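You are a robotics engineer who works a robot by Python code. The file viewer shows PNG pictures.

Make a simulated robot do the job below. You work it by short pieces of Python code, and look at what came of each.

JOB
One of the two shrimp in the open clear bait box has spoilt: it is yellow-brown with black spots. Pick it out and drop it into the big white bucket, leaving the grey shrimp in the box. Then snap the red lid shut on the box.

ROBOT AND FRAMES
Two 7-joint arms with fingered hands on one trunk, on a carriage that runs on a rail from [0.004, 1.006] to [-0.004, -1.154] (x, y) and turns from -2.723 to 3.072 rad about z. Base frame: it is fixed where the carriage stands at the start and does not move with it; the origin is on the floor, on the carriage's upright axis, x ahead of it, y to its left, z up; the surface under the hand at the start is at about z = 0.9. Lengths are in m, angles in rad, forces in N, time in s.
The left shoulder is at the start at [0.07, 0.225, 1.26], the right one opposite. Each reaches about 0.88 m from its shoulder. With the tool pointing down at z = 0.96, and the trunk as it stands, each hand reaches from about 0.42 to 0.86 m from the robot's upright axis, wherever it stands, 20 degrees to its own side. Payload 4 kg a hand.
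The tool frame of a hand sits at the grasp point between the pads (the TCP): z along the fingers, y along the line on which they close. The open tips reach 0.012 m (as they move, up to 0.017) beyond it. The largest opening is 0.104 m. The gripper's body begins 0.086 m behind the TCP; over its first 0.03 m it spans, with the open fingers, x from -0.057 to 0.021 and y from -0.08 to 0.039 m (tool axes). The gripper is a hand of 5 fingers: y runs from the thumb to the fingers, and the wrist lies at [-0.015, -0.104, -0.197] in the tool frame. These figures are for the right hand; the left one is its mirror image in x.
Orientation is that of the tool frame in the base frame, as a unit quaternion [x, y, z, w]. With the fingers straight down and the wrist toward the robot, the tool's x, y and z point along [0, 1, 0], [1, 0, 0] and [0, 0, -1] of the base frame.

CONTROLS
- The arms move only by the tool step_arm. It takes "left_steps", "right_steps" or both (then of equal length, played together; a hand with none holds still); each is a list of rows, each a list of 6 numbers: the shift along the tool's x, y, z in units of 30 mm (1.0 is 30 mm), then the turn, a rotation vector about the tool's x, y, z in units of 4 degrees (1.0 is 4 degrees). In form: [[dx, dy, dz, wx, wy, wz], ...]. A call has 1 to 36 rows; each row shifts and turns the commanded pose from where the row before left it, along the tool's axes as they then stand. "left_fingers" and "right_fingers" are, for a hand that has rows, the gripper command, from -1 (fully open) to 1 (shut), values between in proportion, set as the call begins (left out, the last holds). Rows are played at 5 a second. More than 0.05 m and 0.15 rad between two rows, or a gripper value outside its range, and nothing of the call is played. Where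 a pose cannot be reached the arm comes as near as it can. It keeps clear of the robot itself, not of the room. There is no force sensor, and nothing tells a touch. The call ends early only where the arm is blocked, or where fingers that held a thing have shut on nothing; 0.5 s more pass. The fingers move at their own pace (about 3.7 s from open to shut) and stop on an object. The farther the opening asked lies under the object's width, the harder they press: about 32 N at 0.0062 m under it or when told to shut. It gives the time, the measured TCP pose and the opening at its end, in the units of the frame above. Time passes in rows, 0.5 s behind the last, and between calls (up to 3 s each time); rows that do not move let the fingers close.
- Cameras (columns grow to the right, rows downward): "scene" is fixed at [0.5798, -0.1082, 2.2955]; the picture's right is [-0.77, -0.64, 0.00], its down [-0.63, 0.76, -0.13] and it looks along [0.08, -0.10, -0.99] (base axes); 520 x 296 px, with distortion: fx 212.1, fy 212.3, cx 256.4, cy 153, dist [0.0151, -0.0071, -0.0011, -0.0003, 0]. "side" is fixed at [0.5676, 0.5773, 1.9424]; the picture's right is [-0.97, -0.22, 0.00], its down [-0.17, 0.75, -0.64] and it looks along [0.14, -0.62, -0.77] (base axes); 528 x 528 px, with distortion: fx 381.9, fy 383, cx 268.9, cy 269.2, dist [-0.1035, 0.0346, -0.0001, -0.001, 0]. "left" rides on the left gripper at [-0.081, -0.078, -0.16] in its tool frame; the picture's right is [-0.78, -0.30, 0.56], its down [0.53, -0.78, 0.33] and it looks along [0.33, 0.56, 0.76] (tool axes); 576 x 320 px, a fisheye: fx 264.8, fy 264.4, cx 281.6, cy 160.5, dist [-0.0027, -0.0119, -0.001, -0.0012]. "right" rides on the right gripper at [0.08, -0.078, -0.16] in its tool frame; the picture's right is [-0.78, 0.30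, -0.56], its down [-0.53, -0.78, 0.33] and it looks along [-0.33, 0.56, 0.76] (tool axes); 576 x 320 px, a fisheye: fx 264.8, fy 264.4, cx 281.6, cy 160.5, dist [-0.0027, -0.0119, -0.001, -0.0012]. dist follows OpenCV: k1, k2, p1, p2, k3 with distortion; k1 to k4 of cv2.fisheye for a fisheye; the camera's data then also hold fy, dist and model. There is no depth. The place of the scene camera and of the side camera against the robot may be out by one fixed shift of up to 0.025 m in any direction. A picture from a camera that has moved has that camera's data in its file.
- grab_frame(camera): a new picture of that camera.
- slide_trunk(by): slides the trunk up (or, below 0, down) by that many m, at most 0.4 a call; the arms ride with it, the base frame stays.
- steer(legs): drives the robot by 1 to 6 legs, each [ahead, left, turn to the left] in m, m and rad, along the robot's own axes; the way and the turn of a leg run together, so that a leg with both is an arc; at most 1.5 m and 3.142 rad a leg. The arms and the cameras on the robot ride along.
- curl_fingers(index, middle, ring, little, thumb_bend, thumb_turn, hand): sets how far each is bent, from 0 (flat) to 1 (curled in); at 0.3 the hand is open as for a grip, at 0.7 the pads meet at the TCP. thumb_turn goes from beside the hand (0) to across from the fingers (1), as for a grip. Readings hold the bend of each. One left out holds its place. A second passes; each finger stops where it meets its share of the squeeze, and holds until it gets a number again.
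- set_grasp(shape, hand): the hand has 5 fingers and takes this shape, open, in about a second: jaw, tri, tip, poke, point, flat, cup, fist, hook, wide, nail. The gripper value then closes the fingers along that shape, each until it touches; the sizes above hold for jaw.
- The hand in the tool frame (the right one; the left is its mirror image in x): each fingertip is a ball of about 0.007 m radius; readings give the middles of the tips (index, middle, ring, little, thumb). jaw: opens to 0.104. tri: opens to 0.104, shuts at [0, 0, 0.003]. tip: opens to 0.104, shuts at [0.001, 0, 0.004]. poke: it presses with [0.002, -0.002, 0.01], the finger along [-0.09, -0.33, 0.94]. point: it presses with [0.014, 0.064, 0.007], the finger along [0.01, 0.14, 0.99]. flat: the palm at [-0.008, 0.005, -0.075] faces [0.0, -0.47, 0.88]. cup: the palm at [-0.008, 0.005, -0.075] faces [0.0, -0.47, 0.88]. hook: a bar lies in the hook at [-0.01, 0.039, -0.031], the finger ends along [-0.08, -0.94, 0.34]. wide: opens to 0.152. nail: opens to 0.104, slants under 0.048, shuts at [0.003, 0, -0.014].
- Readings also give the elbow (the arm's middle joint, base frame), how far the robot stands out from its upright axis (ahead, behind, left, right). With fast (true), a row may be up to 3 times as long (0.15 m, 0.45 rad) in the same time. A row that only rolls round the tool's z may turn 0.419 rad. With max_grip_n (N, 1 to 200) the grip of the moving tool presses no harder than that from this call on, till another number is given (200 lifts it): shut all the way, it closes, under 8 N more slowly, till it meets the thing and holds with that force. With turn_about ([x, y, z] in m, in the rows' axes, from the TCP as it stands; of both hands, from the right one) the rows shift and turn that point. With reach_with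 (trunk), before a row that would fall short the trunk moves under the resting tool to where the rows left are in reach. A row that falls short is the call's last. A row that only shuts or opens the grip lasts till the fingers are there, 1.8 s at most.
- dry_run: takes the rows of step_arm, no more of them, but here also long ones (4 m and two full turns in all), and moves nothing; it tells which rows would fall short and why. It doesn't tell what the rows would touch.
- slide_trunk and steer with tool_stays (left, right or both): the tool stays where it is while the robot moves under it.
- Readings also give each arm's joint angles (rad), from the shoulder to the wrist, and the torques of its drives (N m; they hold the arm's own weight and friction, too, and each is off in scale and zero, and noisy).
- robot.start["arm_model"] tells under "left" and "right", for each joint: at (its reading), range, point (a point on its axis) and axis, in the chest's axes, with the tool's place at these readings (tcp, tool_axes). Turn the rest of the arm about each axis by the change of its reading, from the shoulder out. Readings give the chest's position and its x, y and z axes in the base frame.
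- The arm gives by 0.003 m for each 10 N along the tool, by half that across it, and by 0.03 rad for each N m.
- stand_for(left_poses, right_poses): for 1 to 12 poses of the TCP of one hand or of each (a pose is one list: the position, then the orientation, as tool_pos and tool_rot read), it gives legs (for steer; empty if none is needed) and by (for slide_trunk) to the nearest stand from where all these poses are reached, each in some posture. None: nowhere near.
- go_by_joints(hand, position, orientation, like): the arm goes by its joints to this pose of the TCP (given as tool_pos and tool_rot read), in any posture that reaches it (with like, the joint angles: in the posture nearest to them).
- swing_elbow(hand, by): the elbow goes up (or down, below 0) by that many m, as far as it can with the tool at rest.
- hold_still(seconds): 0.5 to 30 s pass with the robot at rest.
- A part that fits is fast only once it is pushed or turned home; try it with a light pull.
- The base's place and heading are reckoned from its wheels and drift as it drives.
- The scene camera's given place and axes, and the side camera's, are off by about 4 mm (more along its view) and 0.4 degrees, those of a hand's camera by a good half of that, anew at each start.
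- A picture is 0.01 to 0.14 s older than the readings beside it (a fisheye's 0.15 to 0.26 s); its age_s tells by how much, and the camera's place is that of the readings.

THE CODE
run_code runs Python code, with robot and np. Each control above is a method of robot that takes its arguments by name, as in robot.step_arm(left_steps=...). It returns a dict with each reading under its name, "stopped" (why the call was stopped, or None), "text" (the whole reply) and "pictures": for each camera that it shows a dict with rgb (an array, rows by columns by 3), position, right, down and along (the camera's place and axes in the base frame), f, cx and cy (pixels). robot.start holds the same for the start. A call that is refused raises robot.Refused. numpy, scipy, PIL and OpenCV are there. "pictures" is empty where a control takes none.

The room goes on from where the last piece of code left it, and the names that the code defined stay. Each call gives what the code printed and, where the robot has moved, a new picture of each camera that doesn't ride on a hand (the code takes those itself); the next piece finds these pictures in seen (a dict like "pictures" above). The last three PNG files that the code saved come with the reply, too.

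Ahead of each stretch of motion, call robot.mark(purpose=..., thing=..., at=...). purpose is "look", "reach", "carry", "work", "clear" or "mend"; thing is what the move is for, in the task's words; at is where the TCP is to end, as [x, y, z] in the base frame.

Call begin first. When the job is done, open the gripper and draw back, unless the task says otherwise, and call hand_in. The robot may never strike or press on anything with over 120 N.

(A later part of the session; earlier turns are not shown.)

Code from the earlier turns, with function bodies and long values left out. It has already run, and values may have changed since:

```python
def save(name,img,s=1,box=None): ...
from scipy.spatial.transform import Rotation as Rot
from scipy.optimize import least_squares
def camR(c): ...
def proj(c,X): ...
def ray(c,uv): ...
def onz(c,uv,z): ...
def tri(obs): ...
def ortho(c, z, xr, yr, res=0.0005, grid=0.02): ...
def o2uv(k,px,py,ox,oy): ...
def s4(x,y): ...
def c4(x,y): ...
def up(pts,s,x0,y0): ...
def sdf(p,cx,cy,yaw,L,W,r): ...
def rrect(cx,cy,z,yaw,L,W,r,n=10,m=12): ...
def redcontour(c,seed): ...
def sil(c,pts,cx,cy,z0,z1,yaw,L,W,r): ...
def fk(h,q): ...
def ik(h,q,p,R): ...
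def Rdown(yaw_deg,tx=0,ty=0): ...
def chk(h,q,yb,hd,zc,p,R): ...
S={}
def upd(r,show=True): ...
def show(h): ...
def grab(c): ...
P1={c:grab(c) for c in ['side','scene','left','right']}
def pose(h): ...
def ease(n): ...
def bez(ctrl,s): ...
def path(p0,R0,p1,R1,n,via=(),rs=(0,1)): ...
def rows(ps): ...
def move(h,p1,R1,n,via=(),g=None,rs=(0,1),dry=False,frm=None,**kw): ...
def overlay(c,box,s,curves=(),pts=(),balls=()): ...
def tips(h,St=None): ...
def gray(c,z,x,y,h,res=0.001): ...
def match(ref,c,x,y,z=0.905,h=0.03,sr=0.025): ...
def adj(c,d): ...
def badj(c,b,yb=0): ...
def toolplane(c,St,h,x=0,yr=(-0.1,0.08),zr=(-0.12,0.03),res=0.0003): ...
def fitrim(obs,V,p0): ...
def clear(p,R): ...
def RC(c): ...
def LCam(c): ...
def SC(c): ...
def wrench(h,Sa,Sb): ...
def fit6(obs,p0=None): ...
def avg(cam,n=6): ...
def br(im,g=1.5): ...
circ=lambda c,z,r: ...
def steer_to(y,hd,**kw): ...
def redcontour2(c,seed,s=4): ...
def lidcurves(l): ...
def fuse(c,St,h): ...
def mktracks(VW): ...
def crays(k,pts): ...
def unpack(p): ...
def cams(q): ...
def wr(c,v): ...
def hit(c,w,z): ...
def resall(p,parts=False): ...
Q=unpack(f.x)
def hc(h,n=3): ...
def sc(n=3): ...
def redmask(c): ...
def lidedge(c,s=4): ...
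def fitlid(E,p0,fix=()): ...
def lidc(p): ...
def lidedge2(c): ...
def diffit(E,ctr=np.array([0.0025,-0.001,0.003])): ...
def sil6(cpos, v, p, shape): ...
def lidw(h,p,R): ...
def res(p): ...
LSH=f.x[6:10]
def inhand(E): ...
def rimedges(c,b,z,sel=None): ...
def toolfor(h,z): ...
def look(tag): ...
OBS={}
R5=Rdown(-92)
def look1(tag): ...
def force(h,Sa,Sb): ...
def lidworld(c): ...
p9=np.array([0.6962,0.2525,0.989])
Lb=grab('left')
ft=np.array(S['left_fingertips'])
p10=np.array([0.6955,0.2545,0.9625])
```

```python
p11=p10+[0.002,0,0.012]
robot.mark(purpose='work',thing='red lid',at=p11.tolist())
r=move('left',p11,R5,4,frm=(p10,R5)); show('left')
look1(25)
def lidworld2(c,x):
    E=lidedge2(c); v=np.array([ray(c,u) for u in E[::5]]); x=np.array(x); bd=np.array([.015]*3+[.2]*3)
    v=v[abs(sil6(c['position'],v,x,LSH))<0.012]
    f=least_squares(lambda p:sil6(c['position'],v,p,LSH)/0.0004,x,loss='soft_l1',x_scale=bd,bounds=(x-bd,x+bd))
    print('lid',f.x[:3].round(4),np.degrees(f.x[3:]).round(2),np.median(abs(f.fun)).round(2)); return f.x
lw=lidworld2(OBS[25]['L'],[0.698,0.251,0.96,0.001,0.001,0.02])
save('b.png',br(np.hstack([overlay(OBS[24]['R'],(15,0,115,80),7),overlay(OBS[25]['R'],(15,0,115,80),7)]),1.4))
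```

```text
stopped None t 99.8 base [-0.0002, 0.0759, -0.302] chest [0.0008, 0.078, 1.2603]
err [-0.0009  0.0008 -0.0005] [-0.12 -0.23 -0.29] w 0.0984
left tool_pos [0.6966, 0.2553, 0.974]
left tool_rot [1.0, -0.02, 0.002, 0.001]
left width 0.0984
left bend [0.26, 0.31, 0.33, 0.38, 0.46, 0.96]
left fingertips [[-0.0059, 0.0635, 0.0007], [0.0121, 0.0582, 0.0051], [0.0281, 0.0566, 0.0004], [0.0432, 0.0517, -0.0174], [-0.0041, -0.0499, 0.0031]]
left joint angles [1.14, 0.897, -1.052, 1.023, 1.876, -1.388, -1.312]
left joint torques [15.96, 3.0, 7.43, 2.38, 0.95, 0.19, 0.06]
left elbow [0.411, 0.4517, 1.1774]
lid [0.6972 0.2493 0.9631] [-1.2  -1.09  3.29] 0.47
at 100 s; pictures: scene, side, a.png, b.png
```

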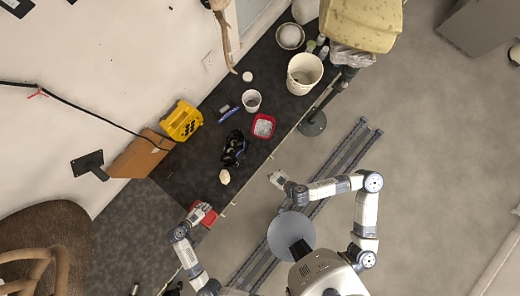

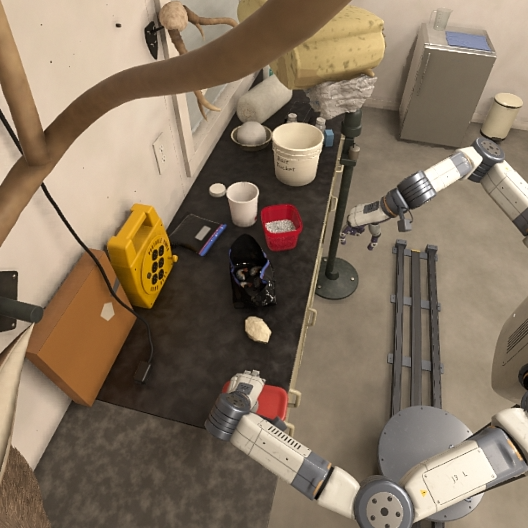

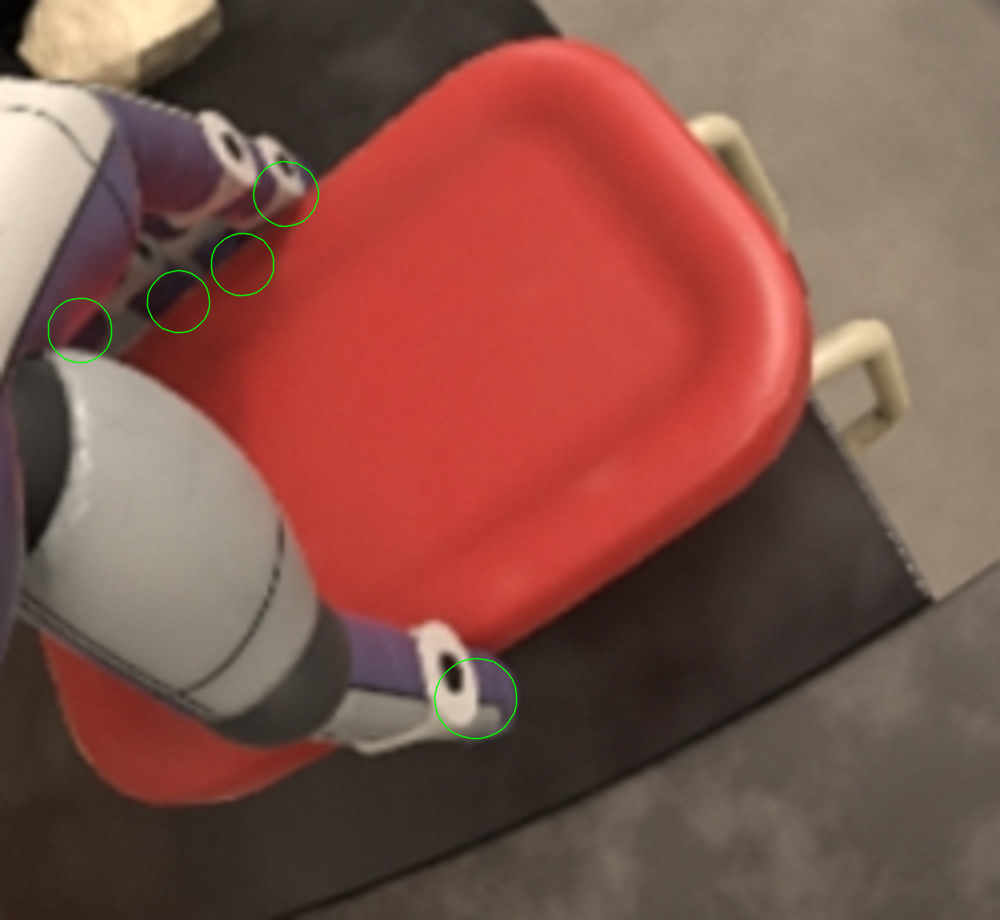

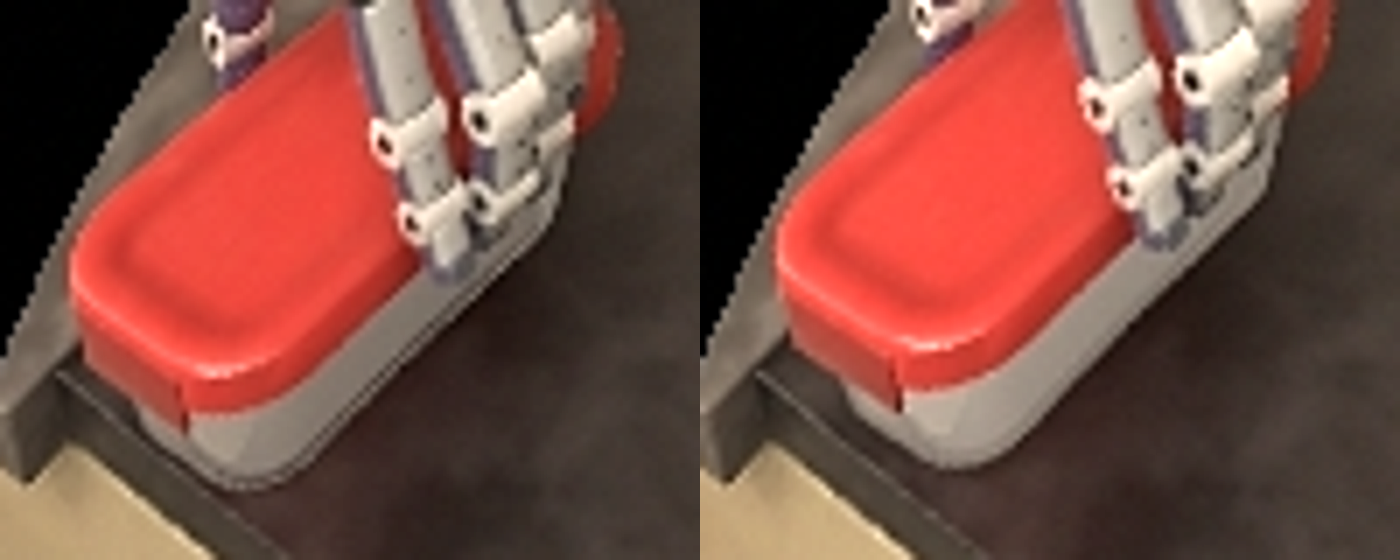

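```python
pt=OBS[25]['pt']; Rw=Rot.from_euler('xyz',lw[3:]).as_matrix()
dR=Rot.from_euler('z',-4,degrees=True).as_matrix()@Rw.T
p12=np.array([0.704,0.253,0.9508])+dR@(pt-lw[:3]); R12=dR@R5; print(p12)
robot.mark(purpose='carry',thing='bait box',at=p12.tolist())
r=move('left',p12,R12,5,via=[p12+[0,0,0.008]],frm=(pt,R5),rs=(0,0.75))
robot.mark(purpose='clear',thing='red lid',at=[0.60,0.32,1.15])
r=upd(robot.curl_fingers(index=0.2,middle=0.22,ring=0.22,little=0.27,thumb_bend=0.24,hand='left')); show('left')
look1(26); lw=lidworld2(OBS[26]['L'],[0.704,0.253,0.952,0.001,0.001,-0.07])
```

```text
[0.7045302  0.25818168 0.96219347]
stopped None t 101.1 base [-0.0001, 0.0759, -0.302] chest [0.0005, 0.0779, 1.2603]
err [ 0.001   0.     -0.0007] [-0.05 -0.07 -0.25] w 0.0984
stopped None t 102.4 base [-0.0002, 0.0759, -0.302] chest [0.0006, 0.0778, 1.2603]
left tool_pos [0.705, 0.2569, 0.9625]
left tool_rot [0.997, -0.082, -0.009, -0.01]
left width 0.1135
left bend [0.24, 0.22, 0.22, 0.38, 0.37, 0.98]
left fingertips [[-0.0089, 0.066, 0.0005], [0.0114, 0.0715, 0.0007], [0.0294, 0.0712, -0.0047], [0.0432, 0.0517, -0.0174], [0.002, -0.0621, 0.0]]
left joint angles [1.182, 0.801, -1.07, 0.84, 1.857, -1.503, -1.482]
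left joint torques [16.3, 2.59, 6.07, 2.07, 0.86, -0.07, 0.01]
left elbow [0.4242, 0.4249, 1.1742]
lid [0.7051 0.2526 0.9519] [ 0.03  0.3  -5.84] 0.37
at 102 s; pictures: scene, side, a.png, b.png
```

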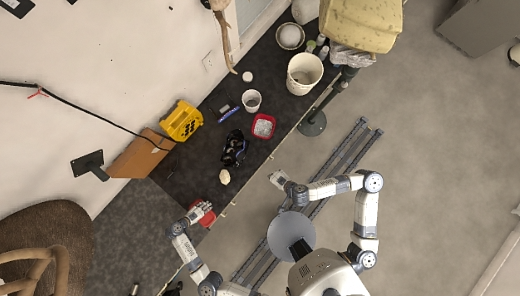

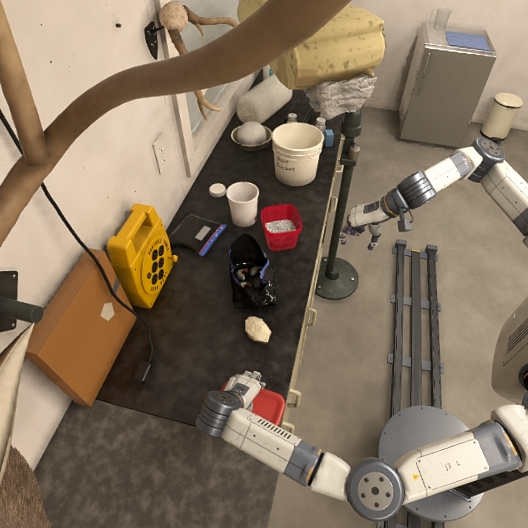

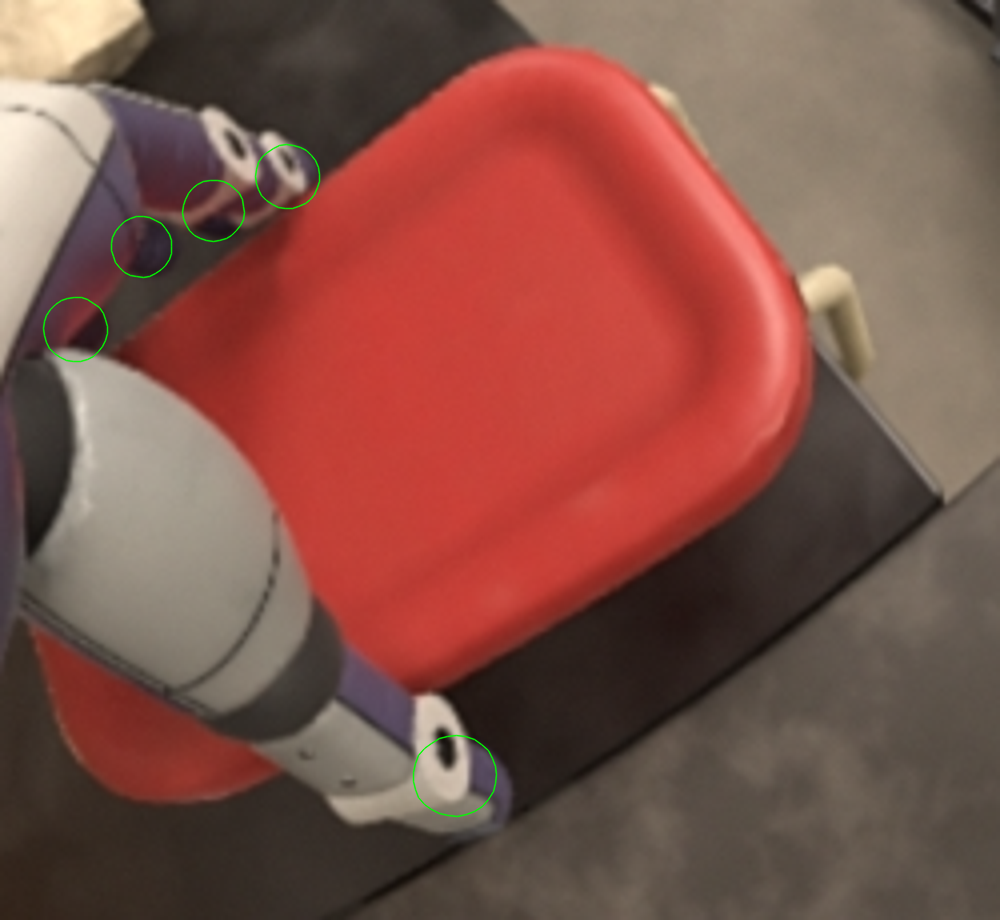

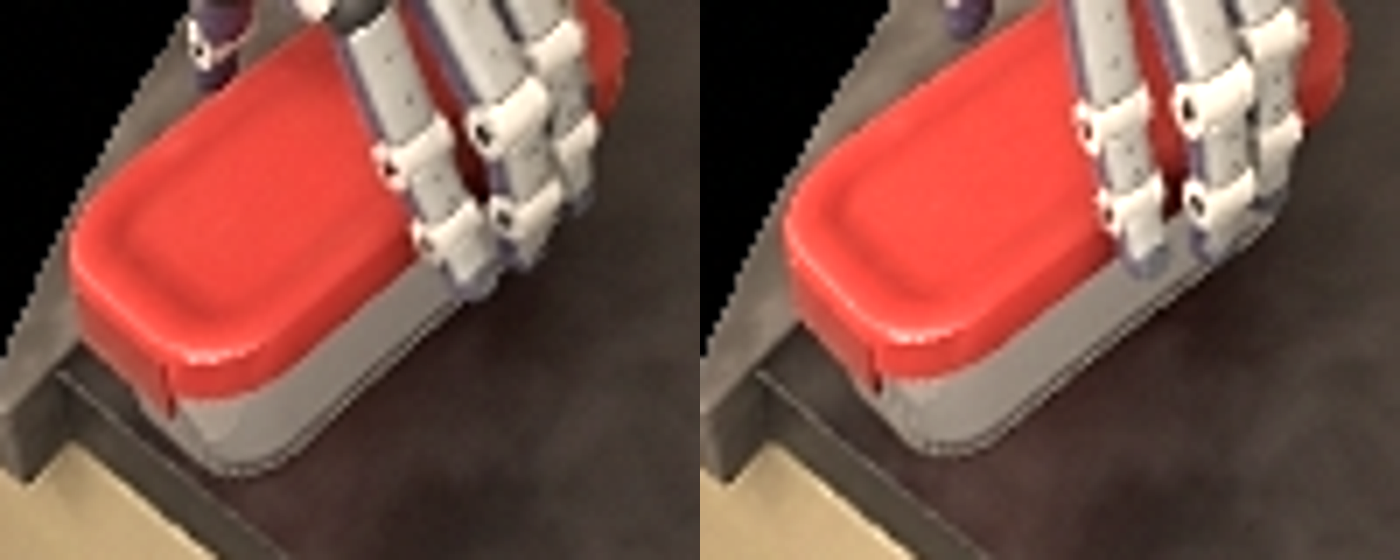

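```python
p,R=pose('left'); pe=np.array([0.56,0.30,1.14])
robot.mark(purpose='clear',thing='red lid',at=pe.tolist())
kw=dict(via=[p+[0,-0.012,0.12]],rs=(0.2,1))
move('left',pe,Rdown(-60),12,dry=True,**kw)
r=move('left',pe,Rdown(-60),12,**kw); show('left')
Lf=adj(fuse(grab('left'),S,'left'),Q['l']); Df=grab('side'); Rf=grab('right'); Cf=grab('scene')
save('a.png',Lf['rgb'],2)
save('b.png',br(np.hstack([overlay(Rf,(15,0,115,80),7),overlay(Df,(200,365,300,445),7)]),1.4))
save('c.png',np.hstack([overlay(P1['side'],(90,80,370,510),2),overlay(Df,(90,80,370,510),2)]))
```

```text
every row is in reach
left fingertips at the last pose, as now bent (base frame): [[0.586, 0.24, 1.14], [0.605, 0.245, 1.139], [0.62, 0.255, 1.144], [0.623, 0.278, 1.157], [0.531, 0.356, 1.14]]
stopped None t 105.4 base [-0.0002, 0.0759, -0.302] chest [0.0003, 0.0778, 1.2602]
err [ 0.      0.0013 -0.0018] [ 0.14 -0.08 -0.2 ] w 0.1215
left tool_pos [0.56, 0.3013, 1.1382]
left tool_rot [0.966, 0.257, 0.001, -0.001]
left width 0.1215
left bend [0.21, 0.22, 0.22, 0.38, 0.14, 0.98]
left fingertips [[-0.0072, 0.0725, -0.0029], [0.0114, 0.0715, 0.0007], [0.0294, 0.0712, -0.0047], [0.0432, 0.0517, -0.0174], [0.0024, -0.0638, 0.0005]]
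left joint angles [1.199, 1.518, -0.953, 1.913, 1.862, -1.203, -0.37]
left joint torques [6.77, 2.86, 8.11, -0.68, 0.5, 0.54, -0.03]
left elbow [0.2692, 0.5826, 1.2604]
at 105 s; pictures: scene, side, a.png, b.png, c.png
```

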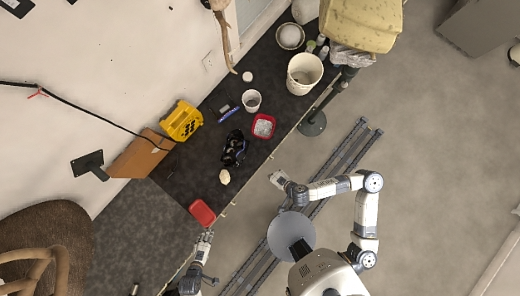

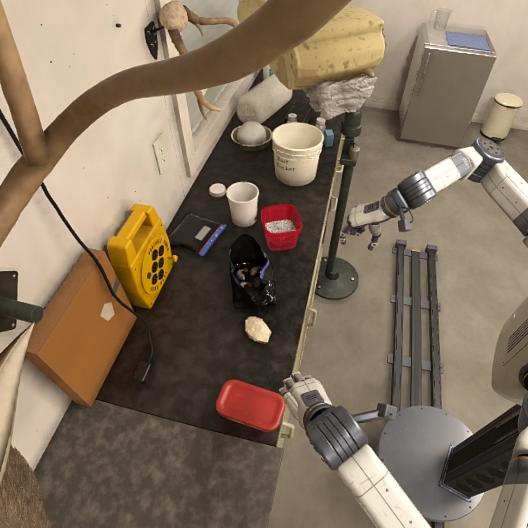

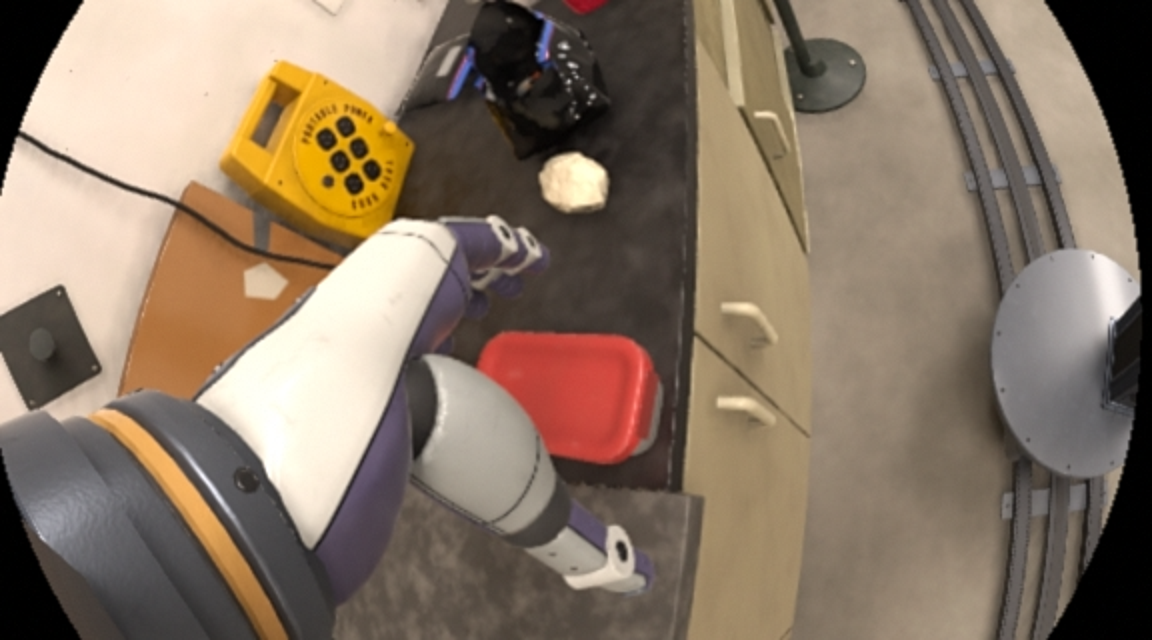

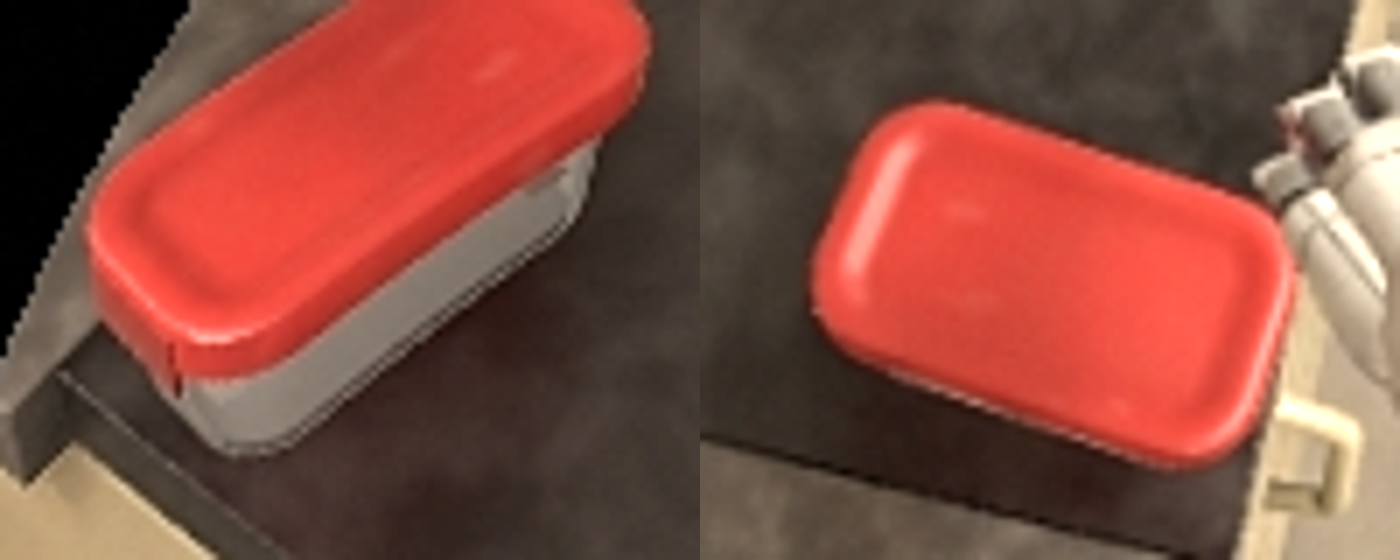

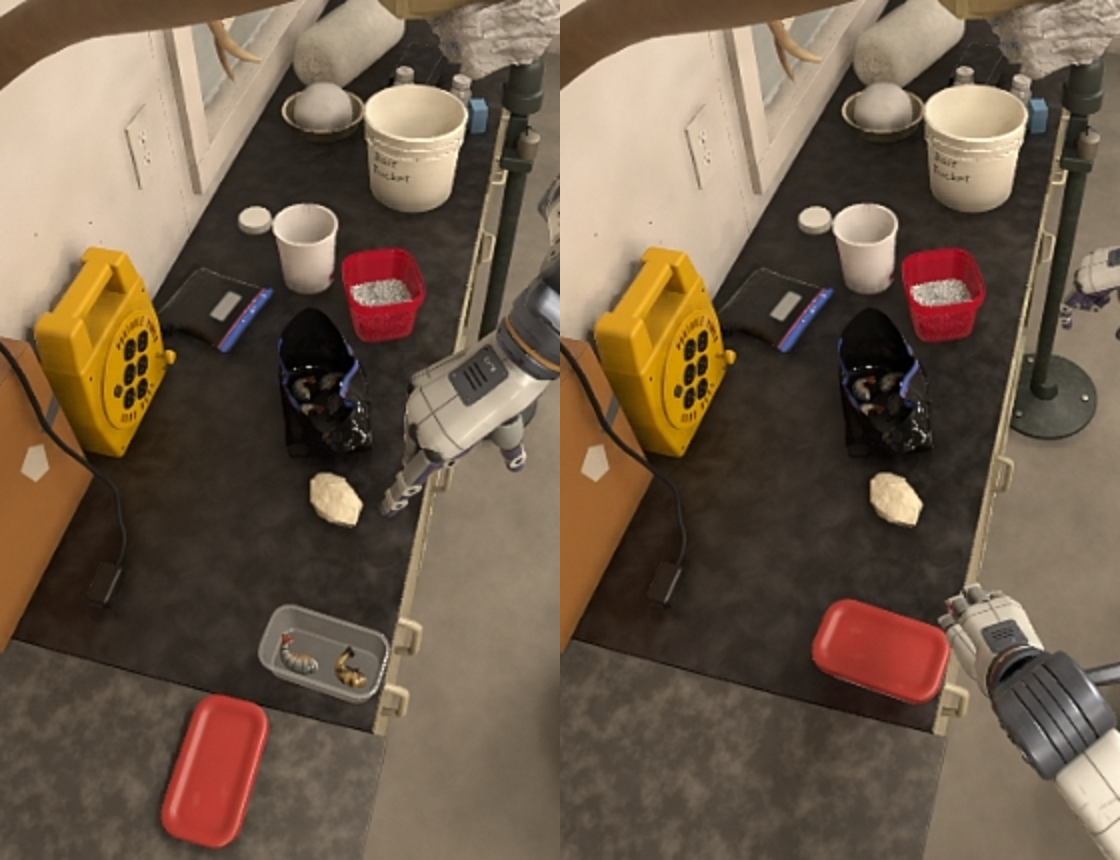

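Request:
hand_in()

```text
Handed in.
```

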